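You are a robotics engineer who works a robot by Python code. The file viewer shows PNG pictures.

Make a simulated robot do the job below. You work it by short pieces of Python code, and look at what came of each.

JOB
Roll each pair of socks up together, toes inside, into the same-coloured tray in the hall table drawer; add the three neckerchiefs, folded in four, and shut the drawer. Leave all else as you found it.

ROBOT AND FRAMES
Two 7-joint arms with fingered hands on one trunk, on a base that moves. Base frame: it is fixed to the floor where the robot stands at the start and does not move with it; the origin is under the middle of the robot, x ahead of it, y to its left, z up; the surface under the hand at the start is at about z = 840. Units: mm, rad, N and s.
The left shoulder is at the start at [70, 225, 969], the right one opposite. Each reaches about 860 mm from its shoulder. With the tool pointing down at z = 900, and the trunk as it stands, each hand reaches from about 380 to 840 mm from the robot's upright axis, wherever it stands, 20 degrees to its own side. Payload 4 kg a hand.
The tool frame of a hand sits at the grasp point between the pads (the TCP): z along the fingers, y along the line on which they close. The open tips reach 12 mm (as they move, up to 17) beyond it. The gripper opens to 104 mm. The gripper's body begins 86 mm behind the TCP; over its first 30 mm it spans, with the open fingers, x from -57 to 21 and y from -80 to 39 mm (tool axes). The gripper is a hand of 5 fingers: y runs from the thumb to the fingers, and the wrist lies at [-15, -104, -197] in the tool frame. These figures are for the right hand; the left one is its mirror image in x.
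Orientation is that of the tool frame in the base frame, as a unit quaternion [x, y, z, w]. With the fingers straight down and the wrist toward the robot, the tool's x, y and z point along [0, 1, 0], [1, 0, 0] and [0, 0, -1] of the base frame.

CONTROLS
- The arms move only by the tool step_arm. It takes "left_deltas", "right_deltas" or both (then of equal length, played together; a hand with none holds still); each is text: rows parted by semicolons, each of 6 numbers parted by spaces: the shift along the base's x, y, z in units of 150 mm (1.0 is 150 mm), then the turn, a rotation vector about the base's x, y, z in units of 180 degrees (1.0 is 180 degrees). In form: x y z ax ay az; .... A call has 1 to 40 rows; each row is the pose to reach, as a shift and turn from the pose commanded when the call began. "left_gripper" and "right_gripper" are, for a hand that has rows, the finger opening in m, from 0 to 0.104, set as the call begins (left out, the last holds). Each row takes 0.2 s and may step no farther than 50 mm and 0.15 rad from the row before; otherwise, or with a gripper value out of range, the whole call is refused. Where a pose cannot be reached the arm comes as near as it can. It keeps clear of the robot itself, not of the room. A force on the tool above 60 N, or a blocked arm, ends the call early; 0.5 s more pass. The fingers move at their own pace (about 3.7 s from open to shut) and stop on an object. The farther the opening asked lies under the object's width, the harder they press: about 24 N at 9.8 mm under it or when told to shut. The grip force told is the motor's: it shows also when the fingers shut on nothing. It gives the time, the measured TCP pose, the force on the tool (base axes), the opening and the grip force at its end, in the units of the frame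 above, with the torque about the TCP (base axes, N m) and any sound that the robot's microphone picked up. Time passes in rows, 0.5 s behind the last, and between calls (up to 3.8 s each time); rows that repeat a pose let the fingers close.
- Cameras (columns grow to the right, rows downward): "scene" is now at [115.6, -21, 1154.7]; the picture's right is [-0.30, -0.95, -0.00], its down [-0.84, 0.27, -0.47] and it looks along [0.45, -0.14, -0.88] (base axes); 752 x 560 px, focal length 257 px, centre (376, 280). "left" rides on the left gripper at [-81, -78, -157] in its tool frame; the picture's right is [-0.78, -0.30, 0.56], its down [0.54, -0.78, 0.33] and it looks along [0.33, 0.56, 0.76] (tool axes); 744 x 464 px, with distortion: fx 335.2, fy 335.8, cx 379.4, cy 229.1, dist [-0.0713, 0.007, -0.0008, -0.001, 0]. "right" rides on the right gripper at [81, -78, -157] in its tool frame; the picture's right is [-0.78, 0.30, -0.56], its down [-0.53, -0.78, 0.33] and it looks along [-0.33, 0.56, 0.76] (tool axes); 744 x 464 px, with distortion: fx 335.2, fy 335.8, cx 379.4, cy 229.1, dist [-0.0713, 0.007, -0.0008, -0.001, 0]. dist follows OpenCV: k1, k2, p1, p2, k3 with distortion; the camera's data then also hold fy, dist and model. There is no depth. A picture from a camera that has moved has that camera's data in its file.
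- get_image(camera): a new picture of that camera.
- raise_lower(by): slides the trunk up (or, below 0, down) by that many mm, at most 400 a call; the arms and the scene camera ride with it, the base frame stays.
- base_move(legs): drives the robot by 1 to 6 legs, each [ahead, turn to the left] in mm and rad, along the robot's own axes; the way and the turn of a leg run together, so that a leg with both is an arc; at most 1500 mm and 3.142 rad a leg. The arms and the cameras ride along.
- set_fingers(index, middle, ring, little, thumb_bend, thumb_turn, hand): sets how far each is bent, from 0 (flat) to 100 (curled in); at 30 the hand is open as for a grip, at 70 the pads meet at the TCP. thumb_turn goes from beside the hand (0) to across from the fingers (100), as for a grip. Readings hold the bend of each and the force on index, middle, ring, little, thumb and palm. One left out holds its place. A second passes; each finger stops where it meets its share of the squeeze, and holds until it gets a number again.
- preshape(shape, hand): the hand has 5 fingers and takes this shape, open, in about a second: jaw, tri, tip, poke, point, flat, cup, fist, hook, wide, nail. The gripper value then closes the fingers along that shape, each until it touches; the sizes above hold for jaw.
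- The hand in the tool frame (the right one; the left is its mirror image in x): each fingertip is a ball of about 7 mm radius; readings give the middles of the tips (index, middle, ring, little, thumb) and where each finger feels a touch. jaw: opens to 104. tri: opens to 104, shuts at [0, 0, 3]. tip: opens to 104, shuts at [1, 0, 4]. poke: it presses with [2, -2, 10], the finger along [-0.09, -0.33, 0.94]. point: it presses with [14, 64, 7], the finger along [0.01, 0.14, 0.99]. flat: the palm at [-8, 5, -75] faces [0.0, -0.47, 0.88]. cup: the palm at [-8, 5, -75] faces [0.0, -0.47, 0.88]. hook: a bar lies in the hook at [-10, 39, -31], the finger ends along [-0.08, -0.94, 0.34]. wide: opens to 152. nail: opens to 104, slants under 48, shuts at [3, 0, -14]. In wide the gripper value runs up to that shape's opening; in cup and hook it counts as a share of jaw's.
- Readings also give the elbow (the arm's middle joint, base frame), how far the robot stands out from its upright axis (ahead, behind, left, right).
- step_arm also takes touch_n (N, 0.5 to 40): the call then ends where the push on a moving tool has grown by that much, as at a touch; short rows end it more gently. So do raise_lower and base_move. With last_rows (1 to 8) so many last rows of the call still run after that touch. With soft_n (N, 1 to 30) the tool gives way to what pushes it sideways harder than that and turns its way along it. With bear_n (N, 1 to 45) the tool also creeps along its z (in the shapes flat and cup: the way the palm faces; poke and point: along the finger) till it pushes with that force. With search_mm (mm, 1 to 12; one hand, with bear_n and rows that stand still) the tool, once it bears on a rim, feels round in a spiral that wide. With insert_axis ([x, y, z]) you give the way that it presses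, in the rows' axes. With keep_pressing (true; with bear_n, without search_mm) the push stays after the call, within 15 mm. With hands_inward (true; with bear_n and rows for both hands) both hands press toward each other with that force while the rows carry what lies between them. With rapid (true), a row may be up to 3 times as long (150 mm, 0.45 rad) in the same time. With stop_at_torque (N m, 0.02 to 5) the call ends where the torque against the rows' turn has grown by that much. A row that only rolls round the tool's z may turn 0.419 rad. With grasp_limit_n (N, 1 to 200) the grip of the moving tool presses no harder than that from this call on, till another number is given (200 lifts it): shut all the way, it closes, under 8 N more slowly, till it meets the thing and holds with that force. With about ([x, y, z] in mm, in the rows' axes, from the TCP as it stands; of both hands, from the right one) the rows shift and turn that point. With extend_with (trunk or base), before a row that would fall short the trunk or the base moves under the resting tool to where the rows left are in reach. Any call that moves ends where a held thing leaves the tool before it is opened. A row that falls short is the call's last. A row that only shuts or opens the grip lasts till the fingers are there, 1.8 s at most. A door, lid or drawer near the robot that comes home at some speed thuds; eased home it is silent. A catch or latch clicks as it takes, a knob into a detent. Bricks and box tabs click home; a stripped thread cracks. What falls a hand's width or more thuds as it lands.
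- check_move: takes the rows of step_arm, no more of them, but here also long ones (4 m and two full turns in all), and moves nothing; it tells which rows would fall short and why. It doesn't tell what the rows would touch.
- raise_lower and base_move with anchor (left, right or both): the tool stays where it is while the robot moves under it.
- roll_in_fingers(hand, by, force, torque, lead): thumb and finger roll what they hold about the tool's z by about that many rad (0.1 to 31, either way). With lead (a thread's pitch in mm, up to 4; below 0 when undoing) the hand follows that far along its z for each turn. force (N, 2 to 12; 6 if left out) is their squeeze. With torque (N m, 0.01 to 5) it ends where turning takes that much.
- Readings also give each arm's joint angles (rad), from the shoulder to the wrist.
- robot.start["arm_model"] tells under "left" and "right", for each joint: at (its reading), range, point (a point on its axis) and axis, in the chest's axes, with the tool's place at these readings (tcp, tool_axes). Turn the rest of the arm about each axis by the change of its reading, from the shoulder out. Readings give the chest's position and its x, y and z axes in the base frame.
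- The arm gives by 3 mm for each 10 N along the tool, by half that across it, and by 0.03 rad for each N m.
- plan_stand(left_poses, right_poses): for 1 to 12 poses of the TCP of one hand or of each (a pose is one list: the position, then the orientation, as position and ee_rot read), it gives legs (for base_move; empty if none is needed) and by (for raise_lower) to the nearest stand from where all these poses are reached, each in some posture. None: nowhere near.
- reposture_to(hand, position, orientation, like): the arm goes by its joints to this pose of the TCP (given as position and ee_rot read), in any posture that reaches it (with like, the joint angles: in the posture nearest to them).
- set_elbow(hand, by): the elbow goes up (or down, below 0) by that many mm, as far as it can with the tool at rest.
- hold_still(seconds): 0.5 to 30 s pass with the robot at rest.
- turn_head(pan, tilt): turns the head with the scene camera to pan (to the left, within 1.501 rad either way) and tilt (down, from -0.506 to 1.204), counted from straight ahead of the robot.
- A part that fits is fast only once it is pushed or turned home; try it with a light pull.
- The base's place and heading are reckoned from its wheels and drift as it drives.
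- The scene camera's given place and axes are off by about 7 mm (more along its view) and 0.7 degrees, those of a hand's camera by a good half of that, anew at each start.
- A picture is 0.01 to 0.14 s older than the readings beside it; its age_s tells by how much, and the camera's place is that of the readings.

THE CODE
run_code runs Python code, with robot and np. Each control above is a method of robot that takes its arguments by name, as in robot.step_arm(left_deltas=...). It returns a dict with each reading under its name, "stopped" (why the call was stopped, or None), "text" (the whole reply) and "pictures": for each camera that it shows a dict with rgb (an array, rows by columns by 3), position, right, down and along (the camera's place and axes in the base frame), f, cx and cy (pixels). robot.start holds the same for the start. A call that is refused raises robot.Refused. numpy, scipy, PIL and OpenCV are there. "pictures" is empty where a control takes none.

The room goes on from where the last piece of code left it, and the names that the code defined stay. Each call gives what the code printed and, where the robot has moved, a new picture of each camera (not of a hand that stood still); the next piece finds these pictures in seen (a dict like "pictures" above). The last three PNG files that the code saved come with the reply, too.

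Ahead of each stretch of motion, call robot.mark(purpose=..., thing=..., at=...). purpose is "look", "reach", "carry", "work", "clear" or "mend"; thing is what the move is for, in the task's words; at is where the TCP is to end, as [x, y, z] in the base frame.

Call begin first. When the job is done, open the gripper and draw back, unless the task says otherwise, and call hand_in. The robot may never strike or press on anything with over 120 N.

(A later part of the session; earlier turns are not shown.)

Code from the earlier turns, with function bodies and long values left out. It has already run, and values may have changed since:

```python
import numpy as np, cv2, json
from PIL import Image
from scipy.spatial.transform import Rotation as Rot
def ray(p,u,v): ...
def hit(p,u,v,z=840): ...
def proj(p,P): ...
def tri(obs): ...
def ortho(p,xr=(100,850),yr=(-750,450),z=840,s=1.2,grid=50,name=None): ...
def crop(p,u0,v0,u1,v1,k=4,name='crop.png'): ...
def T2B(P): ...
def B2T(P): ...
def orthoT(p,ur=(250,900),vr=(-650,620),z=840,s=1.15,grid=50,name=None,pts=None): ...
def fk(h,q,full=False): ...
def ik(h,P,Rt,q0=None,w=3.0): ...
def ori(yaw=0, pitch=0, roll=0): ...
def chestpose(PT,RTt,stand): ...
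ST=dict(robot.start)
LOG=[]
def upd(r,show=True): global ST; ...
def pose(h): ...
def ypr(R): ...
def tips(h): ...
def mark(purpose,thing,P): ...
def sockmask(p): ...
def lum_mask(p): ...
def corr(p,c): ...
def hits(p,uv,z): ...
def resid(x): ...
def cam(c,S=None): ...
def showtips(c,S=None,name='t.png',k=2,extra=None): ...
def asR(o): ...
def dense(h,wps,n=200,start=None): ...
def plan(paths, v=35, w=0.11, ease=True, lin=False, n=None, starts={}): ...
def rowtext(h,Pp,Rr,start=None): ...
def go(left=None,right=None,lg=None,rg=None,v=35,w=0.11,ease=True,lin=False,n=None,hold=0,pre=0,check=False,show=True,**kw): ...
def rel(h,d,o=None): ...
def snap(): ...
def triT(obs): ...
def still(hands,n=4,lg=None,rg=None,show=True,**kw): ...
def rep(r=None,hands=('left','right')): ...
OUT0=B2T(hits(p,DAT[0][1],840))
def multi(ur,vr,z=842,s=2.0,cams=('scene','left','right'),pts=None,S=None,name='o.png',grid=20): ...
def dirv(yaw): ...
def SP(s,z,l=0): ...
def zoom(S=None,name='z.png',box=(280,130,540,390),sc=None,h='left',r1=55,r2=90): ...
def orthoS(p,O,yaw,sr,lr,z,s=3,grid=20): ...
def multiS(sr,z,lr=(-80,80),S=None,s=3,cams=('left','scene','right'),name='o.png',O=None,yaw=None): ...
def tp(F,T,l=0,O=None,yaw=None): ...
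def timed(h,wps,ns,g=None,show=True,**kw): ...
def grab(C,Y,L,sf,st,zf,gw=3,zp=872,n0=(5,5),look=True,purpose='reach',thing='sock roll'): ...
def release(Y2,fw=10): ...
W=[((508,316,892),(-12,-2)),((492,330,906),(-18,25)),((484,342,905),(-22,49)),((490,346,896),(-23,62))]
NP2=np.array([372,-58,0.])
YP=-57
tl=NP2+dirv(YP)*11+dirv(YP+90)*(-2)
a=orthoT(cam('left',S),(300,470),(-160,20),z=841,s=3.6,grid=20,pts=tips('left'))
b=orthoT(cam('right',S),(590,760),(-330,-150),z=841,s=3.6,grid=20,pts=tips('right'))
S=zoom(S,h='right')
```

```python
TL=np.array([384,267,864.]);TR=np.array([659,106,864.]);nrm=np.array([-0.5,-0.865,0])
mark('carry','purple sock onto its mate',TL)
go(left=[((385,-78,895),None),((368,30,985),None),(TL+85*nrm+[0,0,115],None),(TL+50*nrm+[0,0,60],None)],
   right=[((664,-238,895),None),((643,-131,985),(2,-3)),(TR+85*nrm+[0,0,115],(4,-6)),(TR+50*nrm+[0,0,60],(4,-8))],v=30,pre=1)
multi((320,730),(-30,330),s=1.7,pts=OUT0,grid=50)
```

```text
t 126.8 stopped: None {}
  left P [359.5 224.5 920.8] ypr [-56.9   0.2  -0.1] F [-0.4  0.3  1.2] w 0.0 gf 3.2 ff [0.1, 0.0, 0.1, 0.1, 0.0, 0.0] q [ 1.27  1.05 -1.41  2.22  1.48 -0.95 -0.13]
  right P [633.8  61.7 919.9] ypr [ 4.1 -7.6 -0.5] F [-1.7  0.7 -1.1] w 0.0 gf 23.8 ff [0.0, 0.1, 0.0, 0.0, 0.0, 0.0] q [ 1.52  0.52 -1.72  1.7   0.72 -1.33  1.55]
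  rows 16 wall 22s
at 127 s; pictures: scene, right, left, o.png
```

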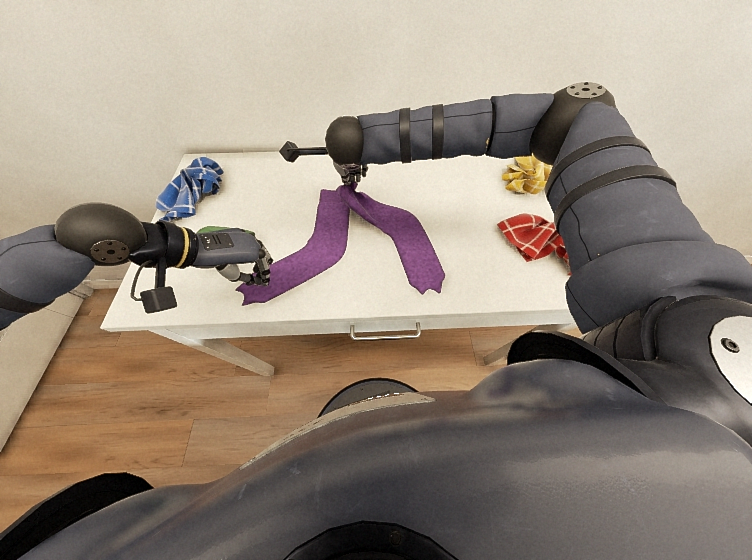

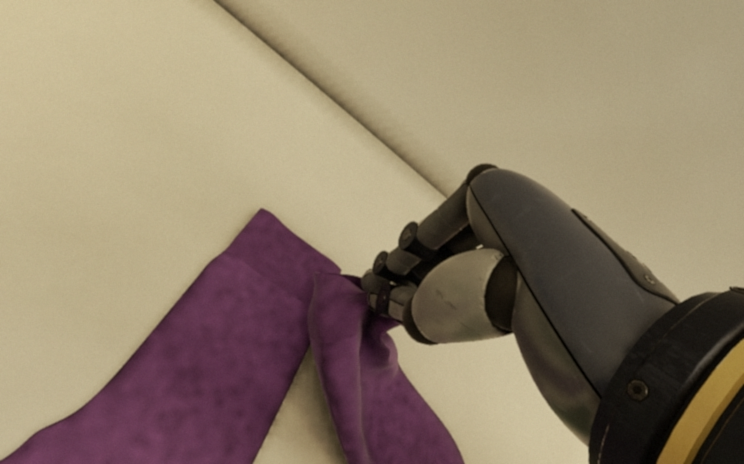

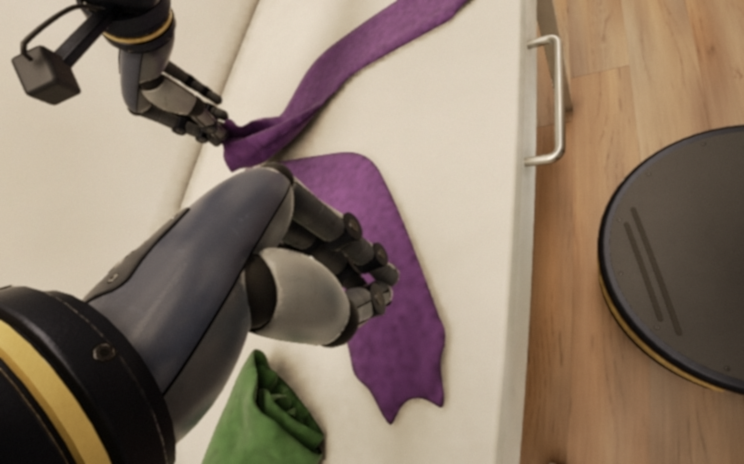

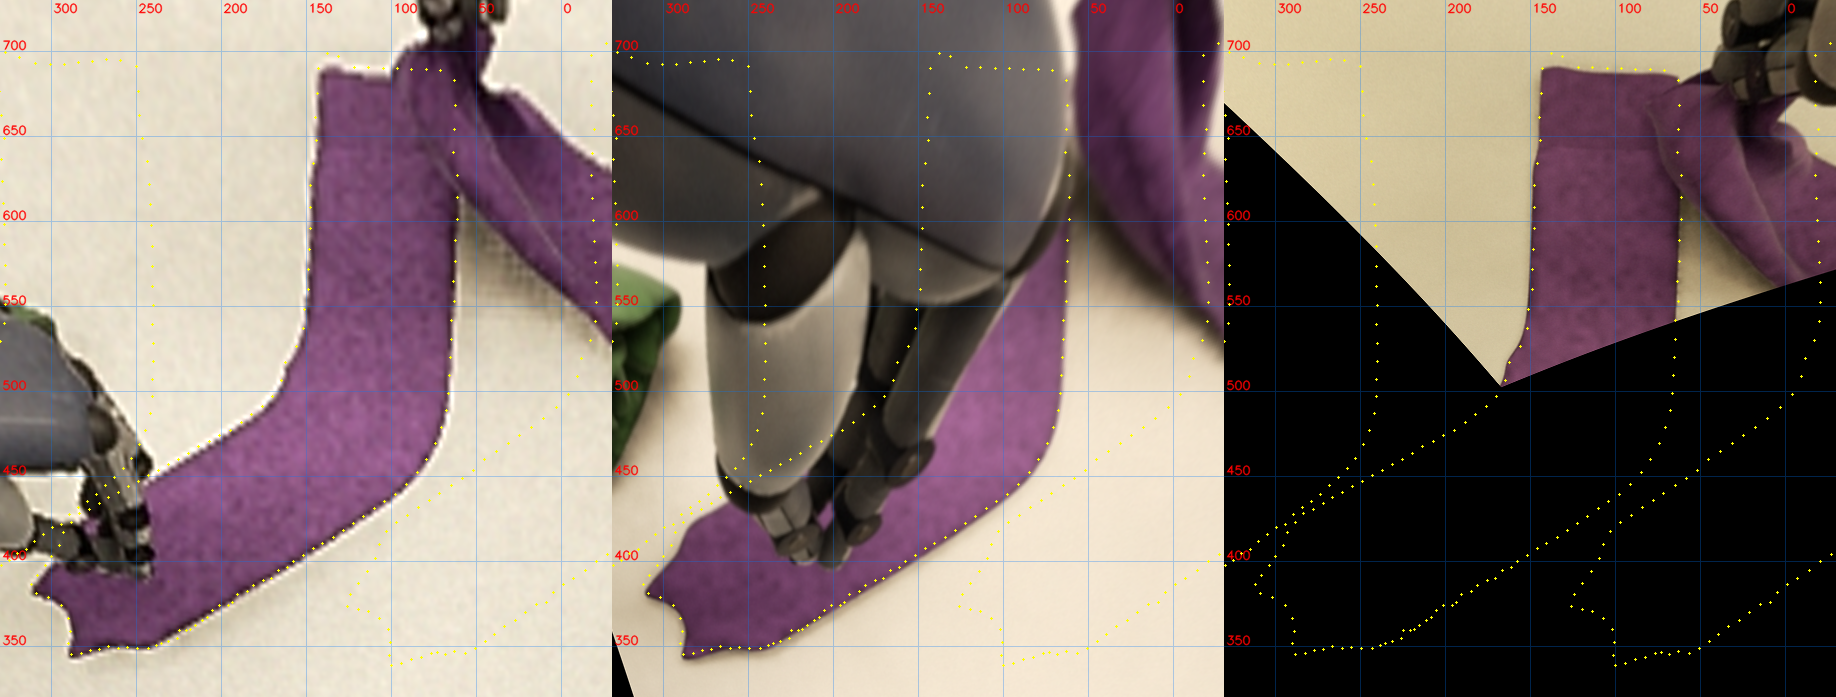

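```python
print(ST['left_fingertips'],ST['left_bend']);print(ST['right_fingertips'],ST['right_bend'])
print([ (l['time'],l['left_grip_force'],l['left_fingertips'],l['left_bend']) for l in LOG[-4:]])
multi((320,730),(-220,180),s=1.55,grid=50)
```

```text
[[-6.9, 4.4, 3.6], [12.0, 2.2, 2.3], [26.7, 4.1, -0.2], [43.0, 5.2, -11.5], [0.5, -3.8, 1.1]] [70.0, 71.0, 71.0, 71.0, 71.0, 100.0]
[[5.7, 2.4, 3.7], [-12.6, 0.8, 3.8], [-28.4, -1.2, 0.3], [-43.3, 1.1, -11.3], [-2.2, -4.7, 1.9]] [70.0, 71.0, 72.0, 72.0, 70.0, 100.0]
[(120.1, 0.2, [[-5.5, 21.1, 3.9], [10.3, 20.4, 3.9], [28.0, 21.5, 1.6], [42.1, 23.8, -12.2], [0.2, -20.8, 2.6]], [60.0, 60.0, 59.0, 59.0, 59.0, 100.0]), (121.0, 0.0, [[-5.5, 21.1, 3.9], [10.3, 20.4, 3.9], [28.0, 21.5, 1.6], [42.1, 23.8, -12.2], [0.2, -20.8, 2.6]], [60.0, 60.0, 59.0, 59.0, 59.0, 100.0]), (122.7, 8.1, [[-6.1, 4.1, 3.9], [10.8, 1.4, 3.8], [26.6, 0.4, 0.6], [42.3, 2.1, -12.3], [1.3, -6.5, 5.2]], [70.0, 71.0, 72.0, 72.0, 70.0, 100.0]), (126.8, 3.2, [[-6.9, 4.4, 3.6], [12.0, 2.2, 2.3], [26.7, 4.1, -0.2], [43.0, 5.2, -11.5], [0.5, -3.8, 1.1]], [70.0, 71.0, 71.0, 71.0, 71.0, 100.0])]
at 127 s; pictures: o.png
```

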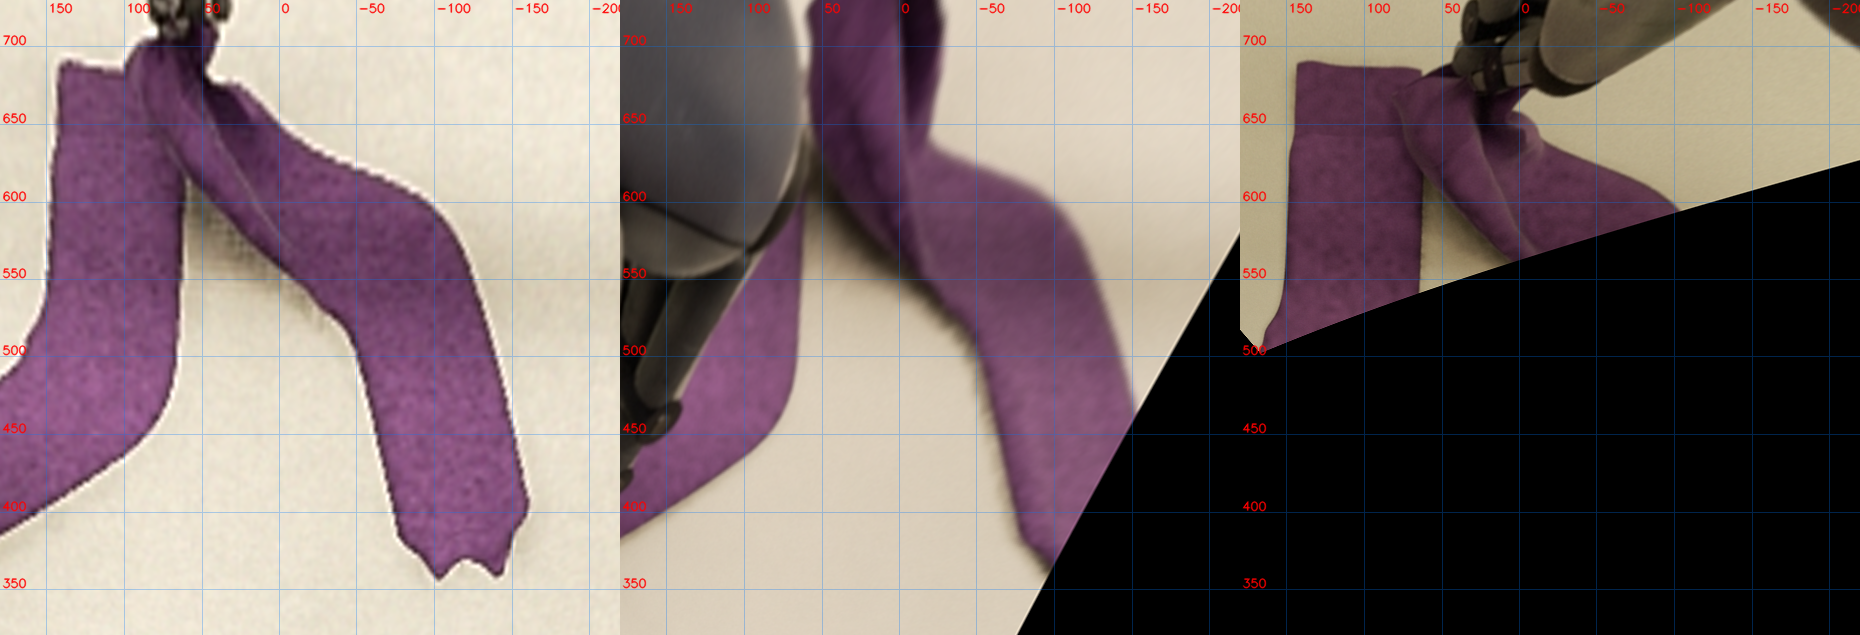

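```python
tl=np.array([391,-119,0.]);Yq=-15
W=[((385,60,940),(-45,0)),(tl+[0,12,900],(Yq-3,0)),(tl+[0,0,856],(Yq,0))]
go(left=W,v=30,check=True)
mark('mend','toe of the purple sock',tl+[0,0,855])
go(left=W,v=30,lg=36)
if ST['stopped'] is None:
    go(left=[(tl+dirv(Yq)*1+[0,0,851.5],None),(tl+dirv(Yq)*10+[0,0,851],None)],lg=0,n=8,ease=False,lin=True,bear_n=5)
    print(ST['left_fingertips'])
S=zoom()
```

```text
every row is in reach
left fingertips at the last pose, as now bent (base frame): [[347.0, -226.0, 852.0], [354.0, -209.0, 853.0], [363.0, -196.0, 856.0], [373.0, -183.0, 868.0], [343.0, -215.0, 855.0]]
t 130.3 stopped: None {}
  left P [ 391.  -119.4  855.8] ypr [-15.    0.2   0.3] F [-0.1  0.6  0.6] w 36.7 gf 0.0 ff [0.0, 0.1, 0.0, 0.0, 0.1, 0.0] q [ 1.11 -0.19 -1.63  1.75  0.5  -1.57  1.37]
  rows 15 wall 14s
t 132.4 stopped: None {}
  left P [ 400.1 -122.2  853.5] ypr [-15.    0.2   0.3] F [-0.8  0.8  5. ] w 0.0 gf 23.9 ff [0.1, 0.0, 0.0, 0.0, 0.0, 0.1] q [ 1.11 -0.2  -1.62  1.72  0.5  -1.54  1.35]
  rows 8 wall 17s
[[-7.3, 3.0, 4.4], [11.0, 3.0, 4.5], [28.1, 0.0, 0.4], [43.0, 1.5, -12.2], [0.6, -12.2, 3.6]]
at 133 s; pictures: scene, left, z.png
```

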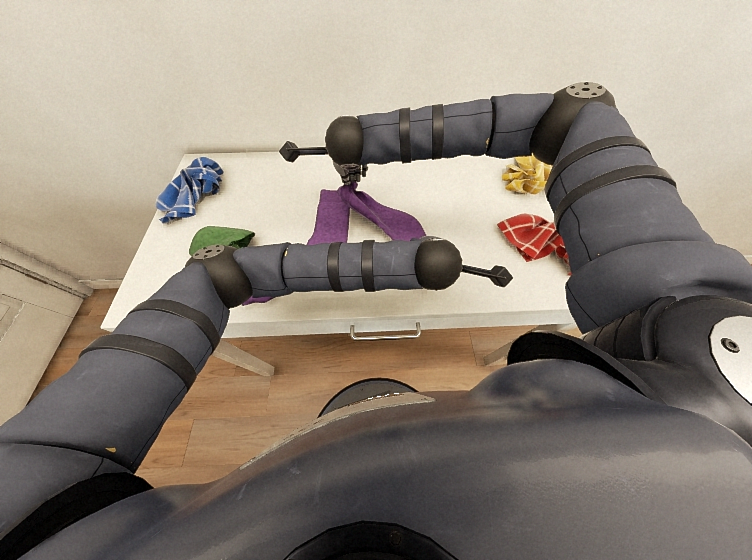

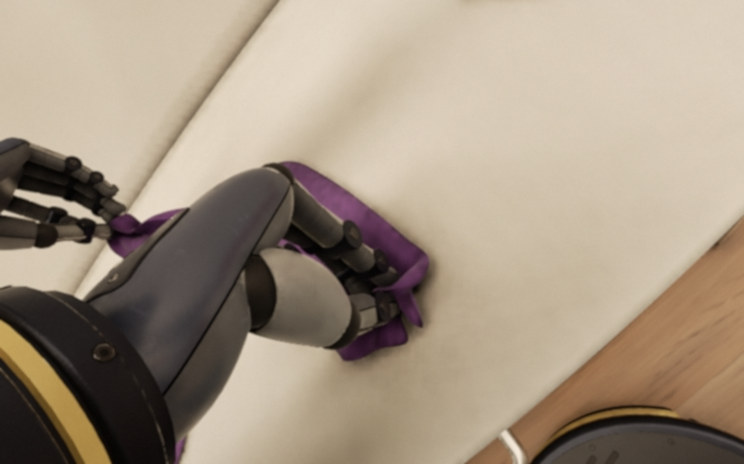

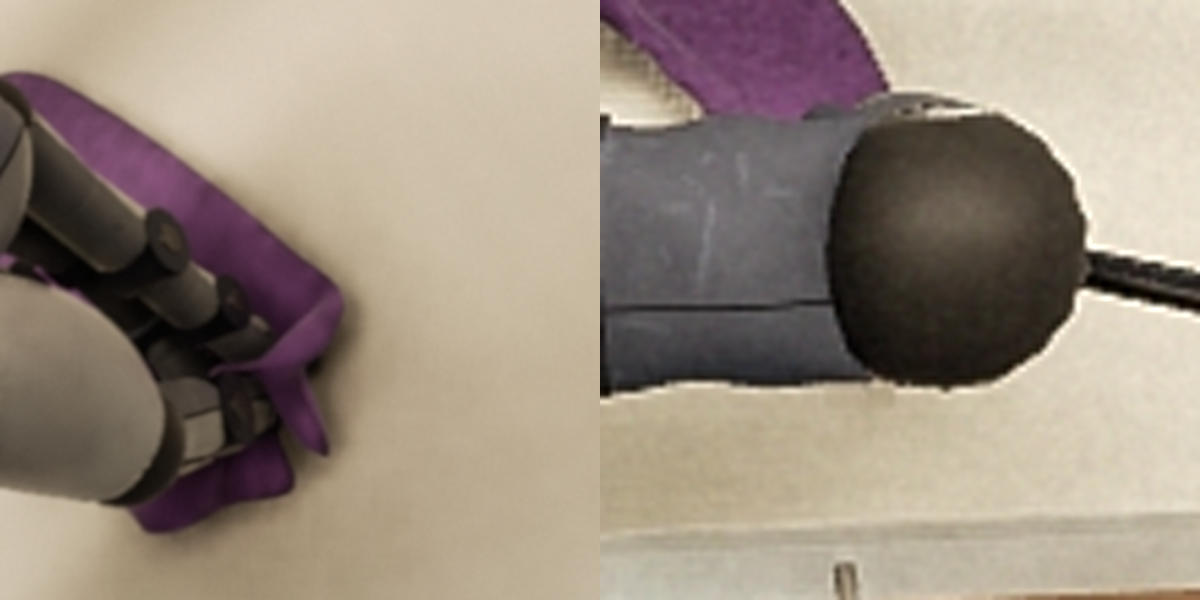

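```python
TL=np.array([391,260,864.])
mark('carry','purple sock onto its mate',TL)
go(left=[((398,-118,905),None),((365,-20,990),(-38,0))],right=[((634,55,945),None),((640,25,995),(15,-6))],v=30)
print(ST['left_grip_force'],ST['right_grip_force'])
if ST['stopped'] is None and ST['left_grip_force']>15:
    go(left=[((345,110,1000),(-62,0)),(TL+85*nrm+[0,0,115],(-76,0)),(TL+55*nrm+[0,0,60],(-78,0))],
       right=[((625,20,1000),(10,-6)),(TR+85*nrm+[0,0,115],(4,-6)),(TR+55*nrm+[0,0,60],(4,-8))],v=28)
multi((320,730),(-30,330),s=1.7,pts=OUT0,grid=50)
```

```text
t 134.7 stopped: None {}
  left P [366.2 -19.4 988.2] ypr [-37.9  -0.3   0. ] F [-0.7 -0.2  0.2] w 0.0 gf 24.2 ff [0.0, 0.1, 0.1, 0.0, 0.1, 0.0] q [ 1.48  0.2  -1.44  2.17  1.   -1.39  1.05]
  right P [640.7  24.6 994.9] ypr [15.3 -6.2  0.1] F [-3.4  1.2 -0.7] w 0.0 gf 23.8 ff [0.0, 0.0, 0.0, 0.0, 0.0, 0.1] q [ 1.64  0.7  -1.63  1.78  0.93 -1.22  1.21]
  rows 8 wall 14s
24.2 23.8
t 137.6 stopped: None {}
  left P [363.3 212.  923.7] ypr [-77.9  -0.   -0.1] F [-0.5  0.7 -0.3] w 0.0 gf 23.3 ff [0.1, 0.1, 0.0, 0.1, 0.0, 0.0] q [ 1.23  0.94 -1.33  2.08  1.73 -1.08 -0.6 ]
  right P [631.3  58.8 923.8] ypr [ 3.9 -7.6  0.2] F [-2.9 -0.6 -0.1] w 0.0 gf 24.0 ff [0.1, 0.0, 0.1, 0.1, 0.0, 0.0] q [ 1.54  0.53 -1.73  1.72  0.73 -1.32  1.57]
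  rows 12 wall 17s
at 138 s; pictures: scene, right, left, o.png
```

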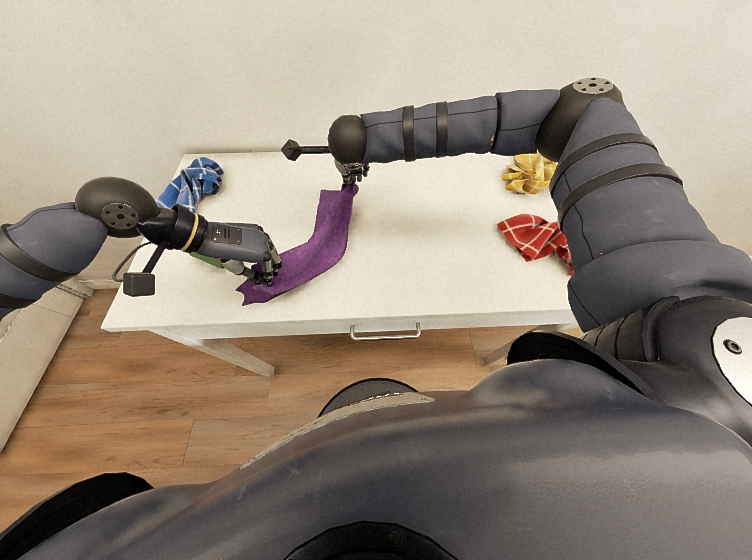

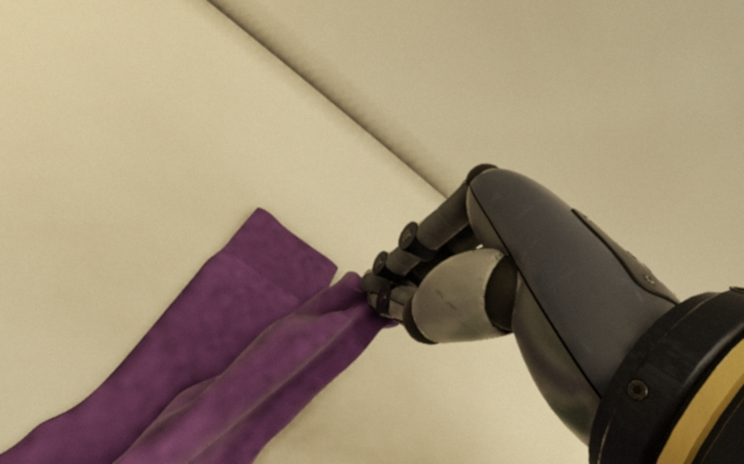

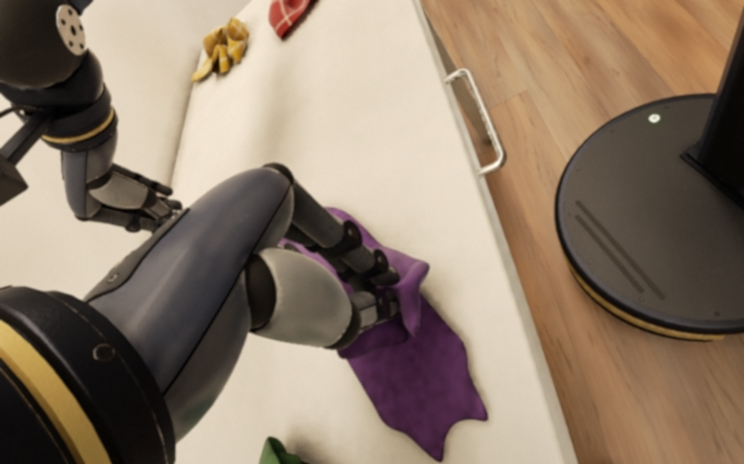

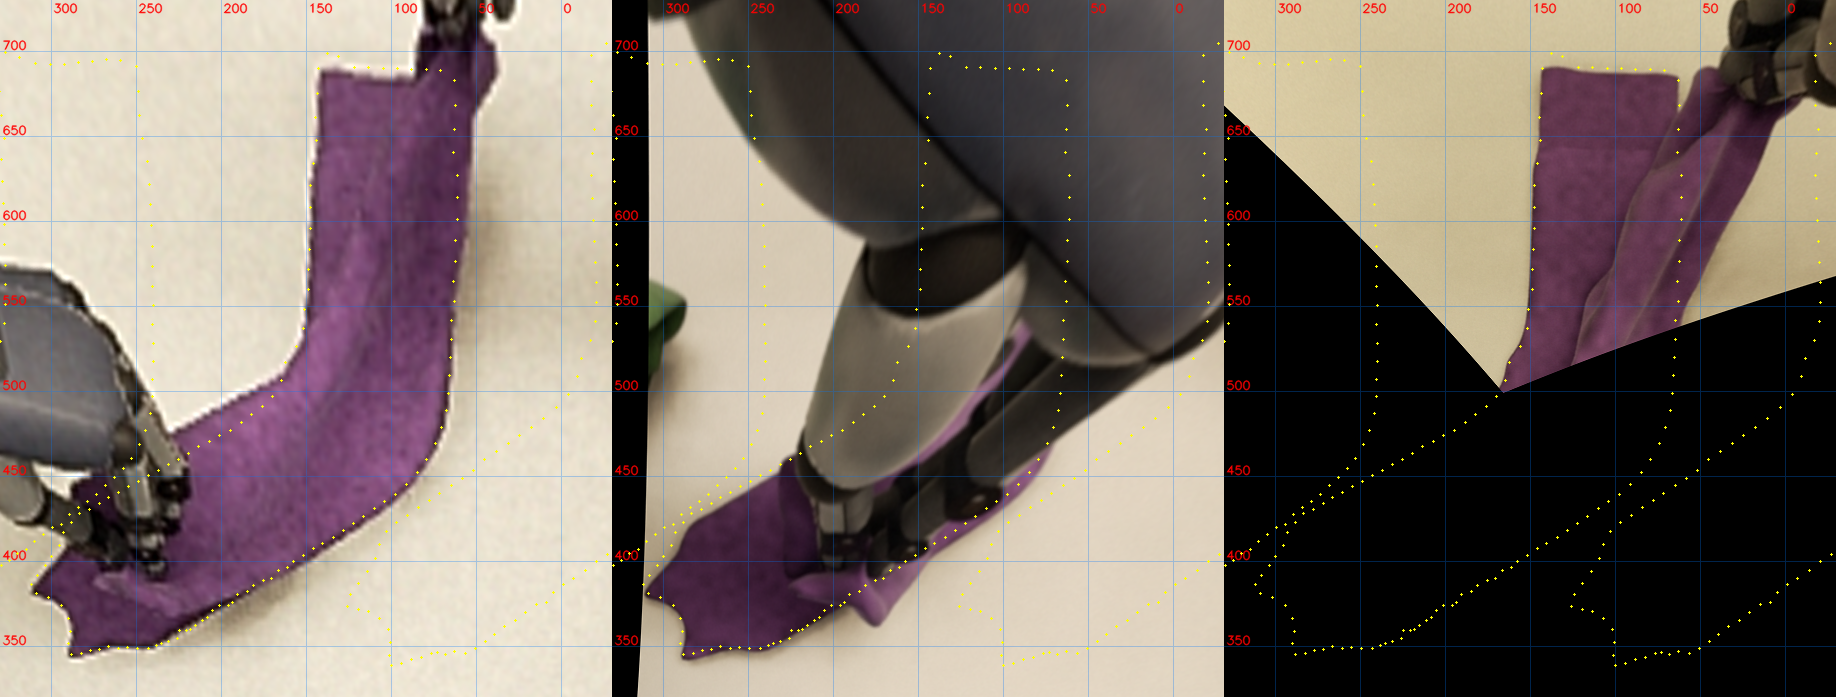

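```python
go(left=[(TL+22*nrm+[0,0,35],None),(TL+[0,0,3],(-76,0))],right=[(TR+22*nrm+[0,0,35],None),(TR+[2,0,2],(2,-6))],v=18)
multi((320,730),(-30,330),s=1.7,pts=OUT0,grid=50)
```

```text
t 140.1 stopped: None {}
  left P [390.6 260.6 866.8] ypr [-76.1   0.    0.2] F [-0.3  0.3  1.2] w 0.0 gf 23.9 ff [0.0, 0.0, 0.0, 0.0, 0.0, 0.0] q [ 1.12  0.96 -1.34  1.89  1.74 -1.04 -0.83]
  right P [660.9 106.5 866.2] ypr [ 2.2 -6.5  0.1] F [-1.9 -0.8  0.5] w 0.0 gf 24.1 ff [0.0, 0.0, 0.0, 0.1, 0.0, 0.1] q [ 1.43  0.34 -1.73  1.41  0.68 -1.24  1.55]
  rows 7 wall 14s
at 140 s; pictures: scene, right, left, o.png
```

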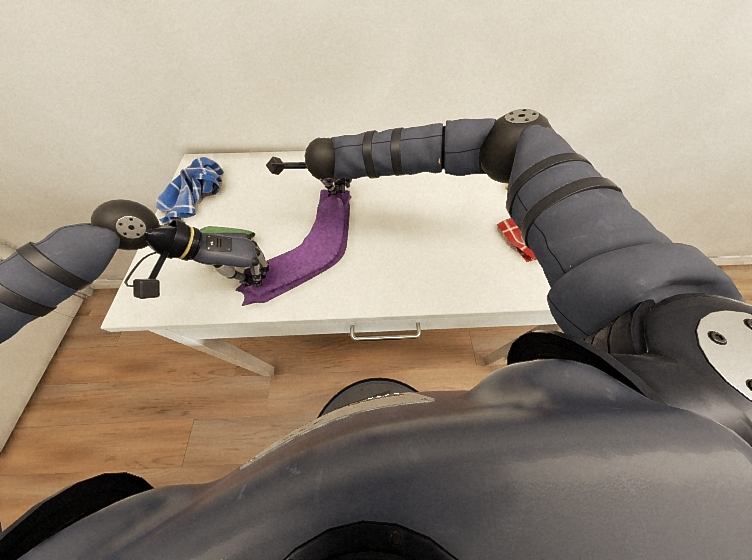

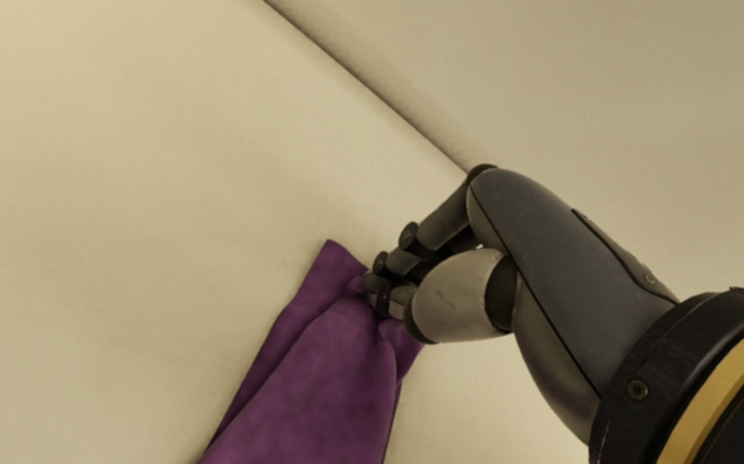

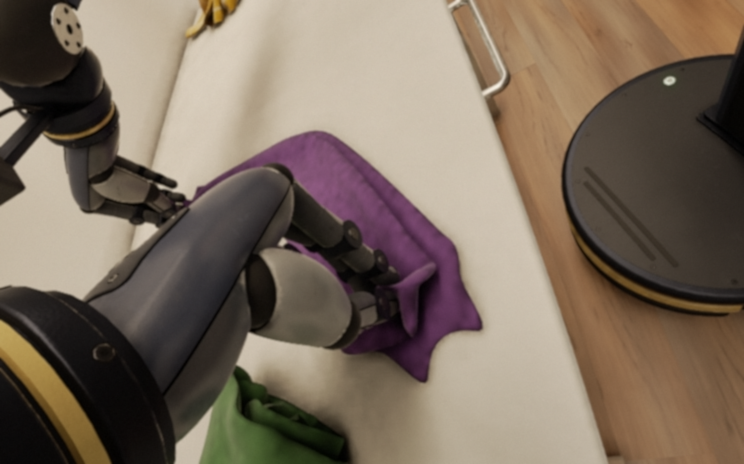

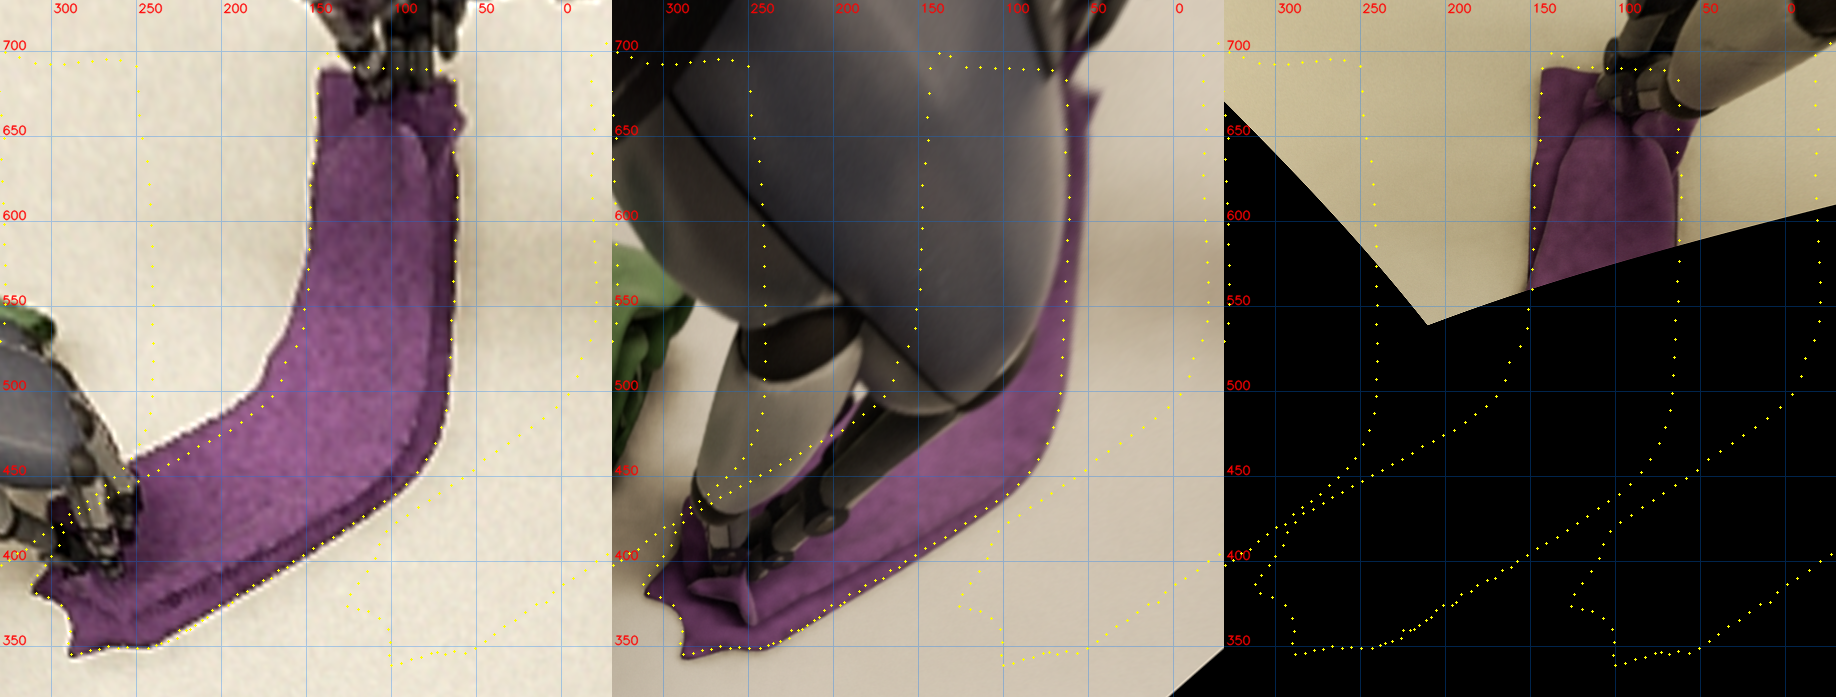

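```python
N0=np.array([370,293,0.]);YF=-58;d=dirv(YF);lf=dirv(YF+90)
def turned(R,yaw,deg): return Rot.from_rotvec(dirv(yaw+90)*np.radians(deg)).as_matrix()@R
RL=pose('left')[1]
mark('work','roll the purple socks',SP(100,877,0))
go(left=[(SP(48,884,0),turned(RL,YF,12))],right=[rel('right',(12,0,0))],rg=24,n=5,ease=False)
go(left=[(SP(72,896,0),turned(RL,YF,28)),(SP(90,890,0),turned(RL,YF,38)),(SP(102,878,-1),turned(RL,YF,45))],
   right=[((672,95,905),(8,-10)),((610,-10,935),(42,-20)),((545,-100,935),(72,-28))],v=30)
S=zoom()
```

```text
t 141.6 stopped: None {}
  left P [395.5 251.9 884.5] ypr [-76.4  11.6  -3.8] F [-0.3  1.1 -0.4] w 0.0 gf 24.0 ff [0.0, 0.1, 0.0, 0.1, 0.0, 0.0] q [ 1.25  0.83 -1.39  1.86  1.65 -1.24 -0.61]
  right P [673.4 105.9 865.9] ypr [ 2.  -6.5  0.1] F [-2.9  0.  -0.5] w 25.0 gf 0.0 ff [0.0, 0.0, 0.0, 0.0, 0.0, 0.0] q [ 1.43  0.33 -1.72  1.36  0.69 -1.21  1.52]
  rows 5 wall 12s
t 145.4 stopped: None {}
  left P [423.  205.6 877.4] ypr [-82.6  42.1 -16.7] F [ 3.2  1.1 -0.2] w 0.0 gf 24.2 ff [0.1, 0.0, 0.0, 0.0, 0.0, 0.0] q [ 1.41  0.31 -1.61  1.47  1.59 -1.65 -0.36]
  right P [ 544.2 -100.1  934.8] ypr [ 72.1 -27.9  -0.1] F [-1.8 -0.6  0.4] w 25.0 gf 0.2 ff [0.0, 0.0, 0.0, 0.0, 0.1, 0.1] q [ 2.06  1.27 -2.51  1.92  0.01  0.36  1.34]
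  rows 15 wall 29s
at 145 s; pictures: scene, right, left, z.png
```

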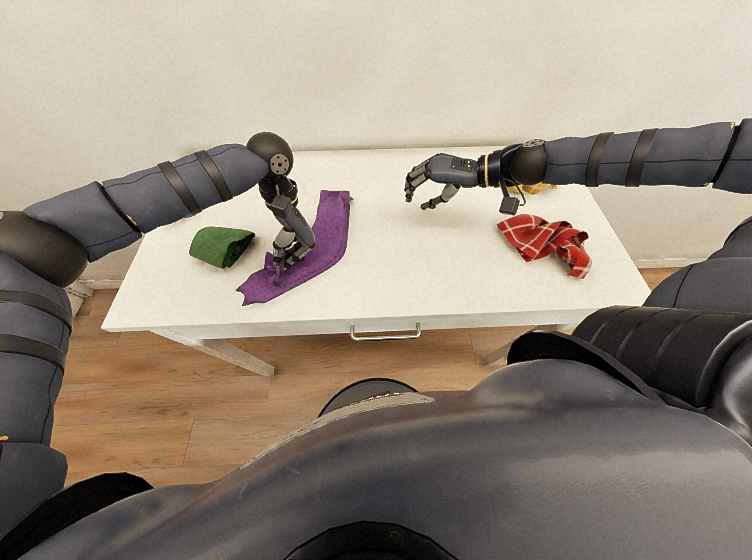

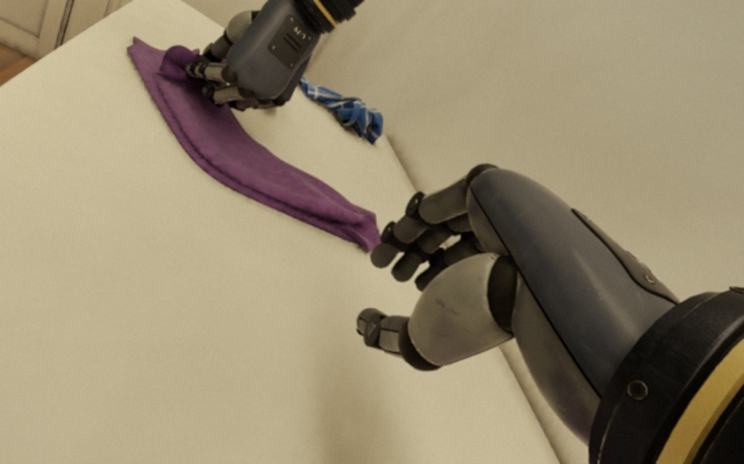

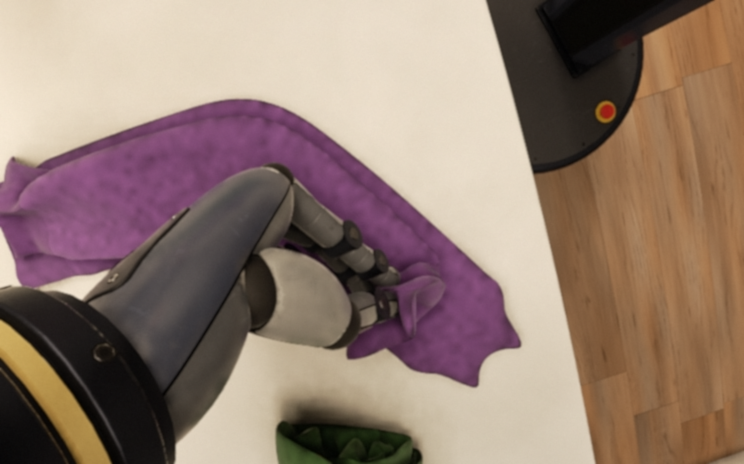

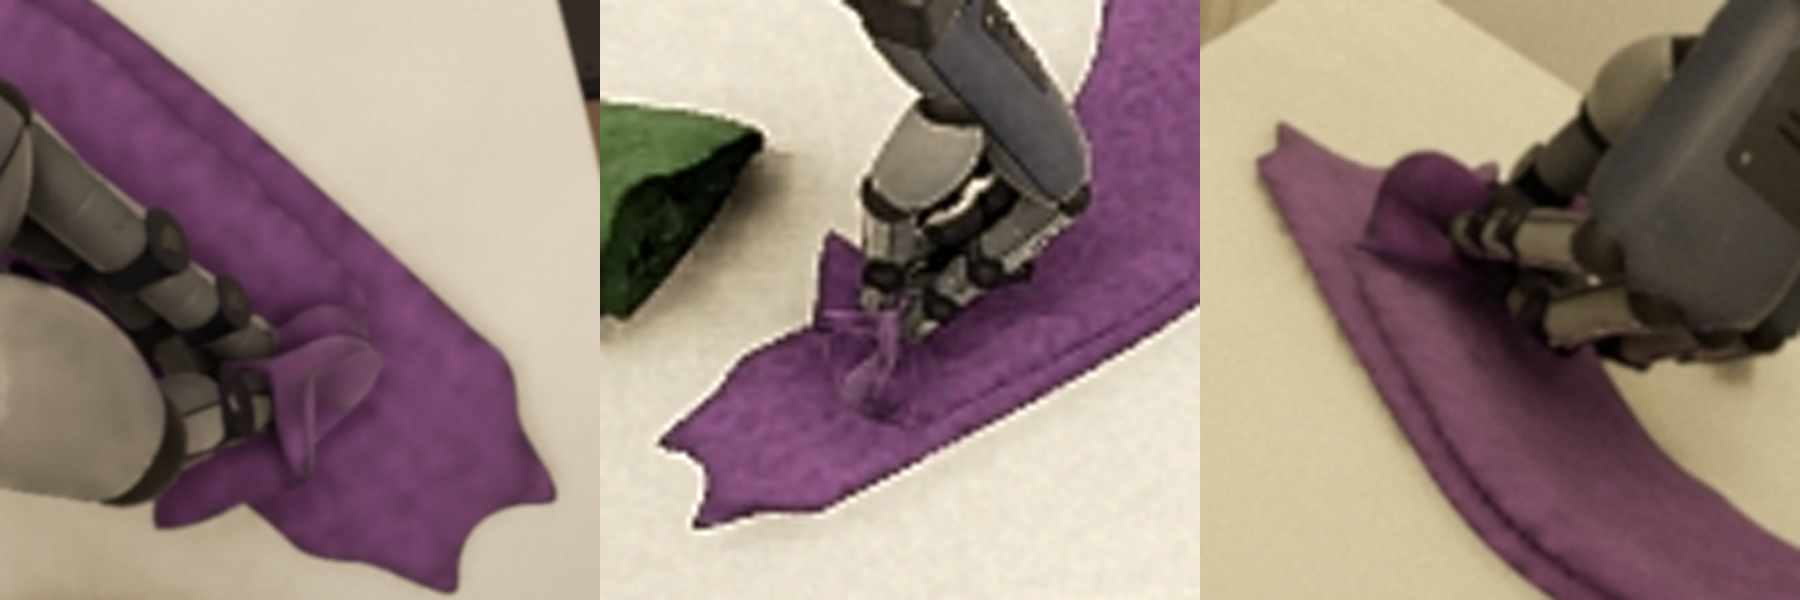

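```python
mark('clear','purple socks',SP(70,920,-4))
go(left=[(SP(114,879,-6),None)],lg=26,n=5,ease=False)
go(left=[(SP(130,900,-6),(YF-10,36,-8)),(SP(95,925,-4),(YF,14)),(SP(50,912,-3),(YF,4))],v=22,w=0.12)
S=zoom(sc=SP(70,850));multiS((-30,180),848,S=S)
```

```text
t 146.7 stopped: None {}
  left P [425.2 193.5 878.8] ypr [-82.5  42.1 -16.7] F [2.9 0.6 0. ] w 26.9 gf 0.2 ff [0.0, 0.0, 0.0, 0.1, 0.0, 0.1] q [ 1.41  0.28 -1.61  1.45  1.59 -1.65 -0.34]
  rows 5 wall 10s
t 149.0 stopped: None {}
  left P [394.5 249.5 912.5] ypr [-58.4   4.1   0.3] F [ 0.7 -0.   0.9] w 26.9 gf 0.1 ff [0.0, 0.0, 0.1, 0.0, 0.0, 0.0] q [ 1.25  0.98 -1.36  2.05  1.53 -1.05 -0.27]
  rows 9 wall 12s
at 149 s; pictures: scene, left, z.png, o.png
```

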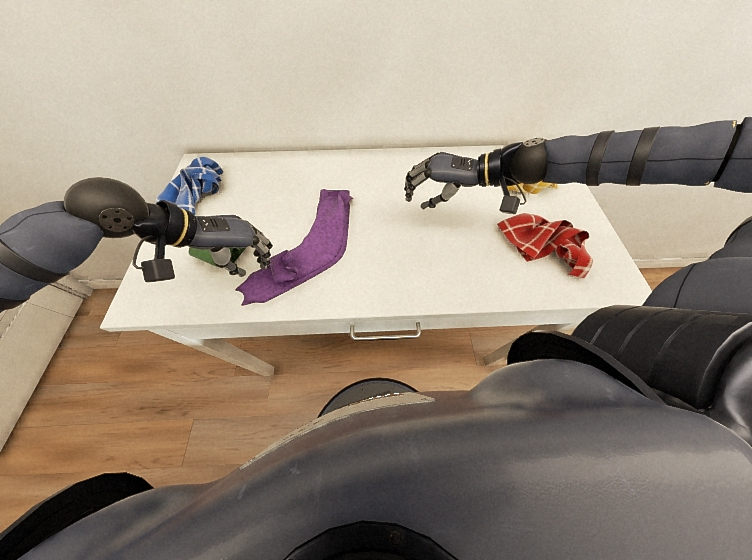

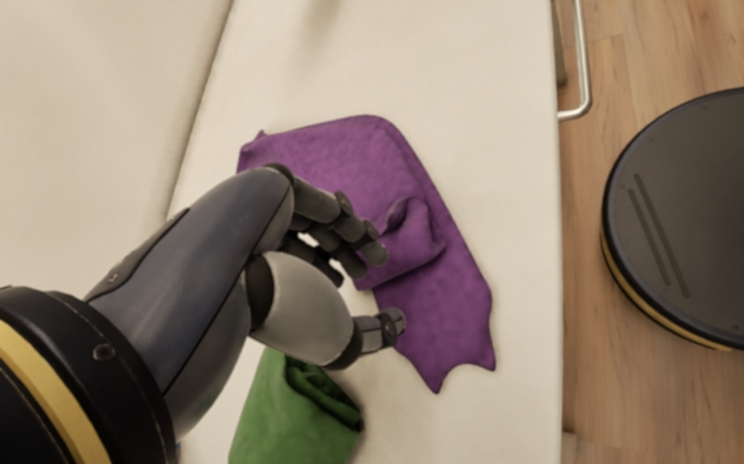

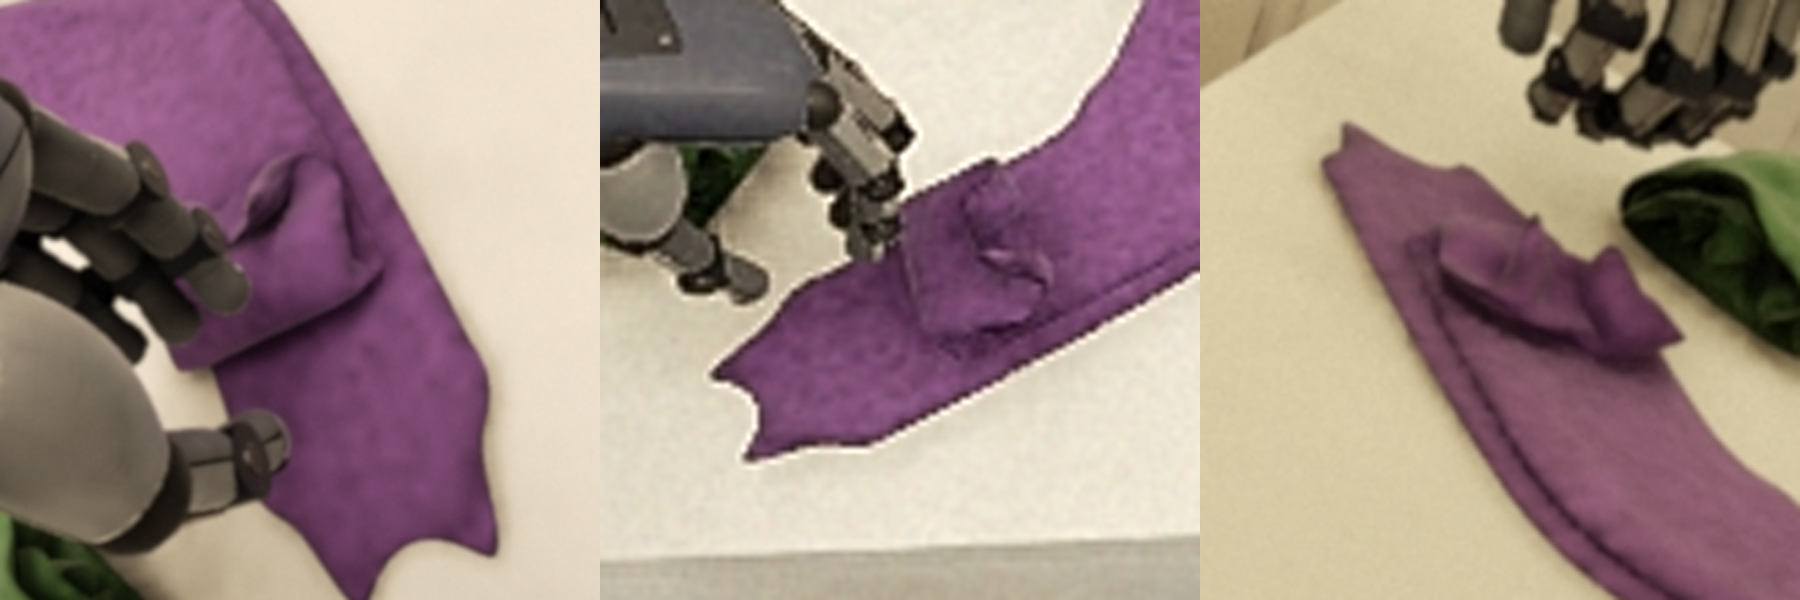

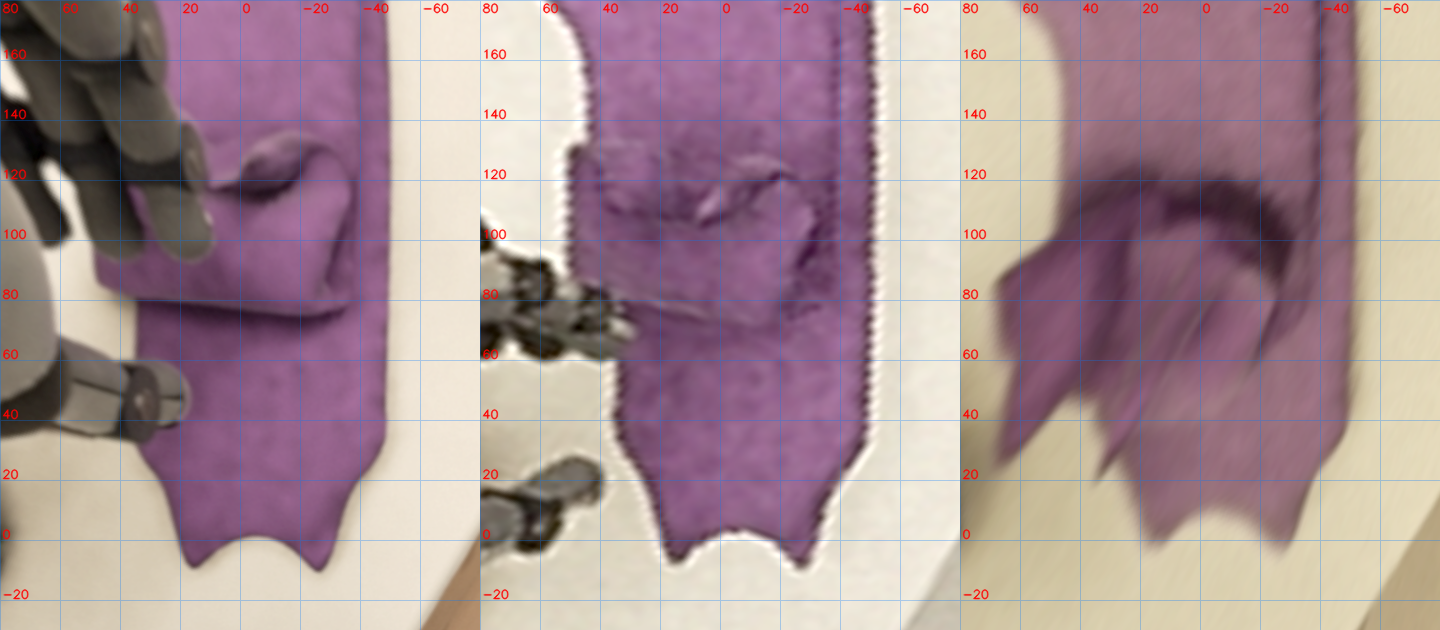

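```python
mark('reach','toe of the lower purple sock',SP(16,854,-6))
go(left=[(SP(19,880,-6),(YF,0)),(SP(16,856,-6),(YF,0))],lg=34,v=20)
mark('work','roll the purple socks',SP(104,885,-3))
go(left=[(SP(17,851.5,-6),None),(SP(27,851,-6),None)],lg=0,n=8,ease=False,lin=True,bear_n=5)
print(ST['left_fingertips'])
S=zoom(name='z1.png')
if ST['left_grip_force']>15:
    go(left=[(SP(38,878,-5),(YF,8)),(SP(62,895,-3),(YF,22)),(SP(90,895,-1),(YF,35)),(SP(108,885,0),(YF,42))],v=15,w=0.1)
    S=zoom()
```

```text
t 150.4 stopped: None {}
  left P [373.4 276.3 855.3] ypr [-58.1   0.1  -0.3] F [-0.5  0.1  1.3] w 33.5 gf 0.1 ff [0.1, 0.1, 0.0, 0.0, 0.0, 0.0] q [ 1.1   1.1  -1.4   2.04  1.55 -0.85 -0.46]
  rows 5 wall 2s
t 152.5 stopped: None {}
  left P [379.  266.9 853.5] ypr [-58.1   0.1  -0.3] F [-1.1  1.   4.3] w 0.0 gf 24.1 ff [0.0, 0.0, 0.0, 0.0, 0.0, 0.0] q [ 1.1   1.07 -1.4   2.03  1.52 -0.85 -0.42]
  rows 8 wall 17s
[[-6.0, 2.8, 3.7], [11.1, -1.2, 3.3], [28.3, 0.9, -0.5], [42.2, 2.7, -11.6], [0.1, -9.0, 4.6]]
t 155.4 stopped: None {}
  left P [426.9 200.7 882.8] ypr [-57.8  41.9   0.1] F [1.2 0.  0.9] w 0.0 gf 6.6 ff [0.1, 0.1, 0.0, 0.0, 0.0, 0.0] q [ 1.41  0.36 -1.57  1.62  1.41 -1.6  -0.01]
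  rows 10 wall 21s
at 156 s; pictures: scene, left, z1.png, z.png
```

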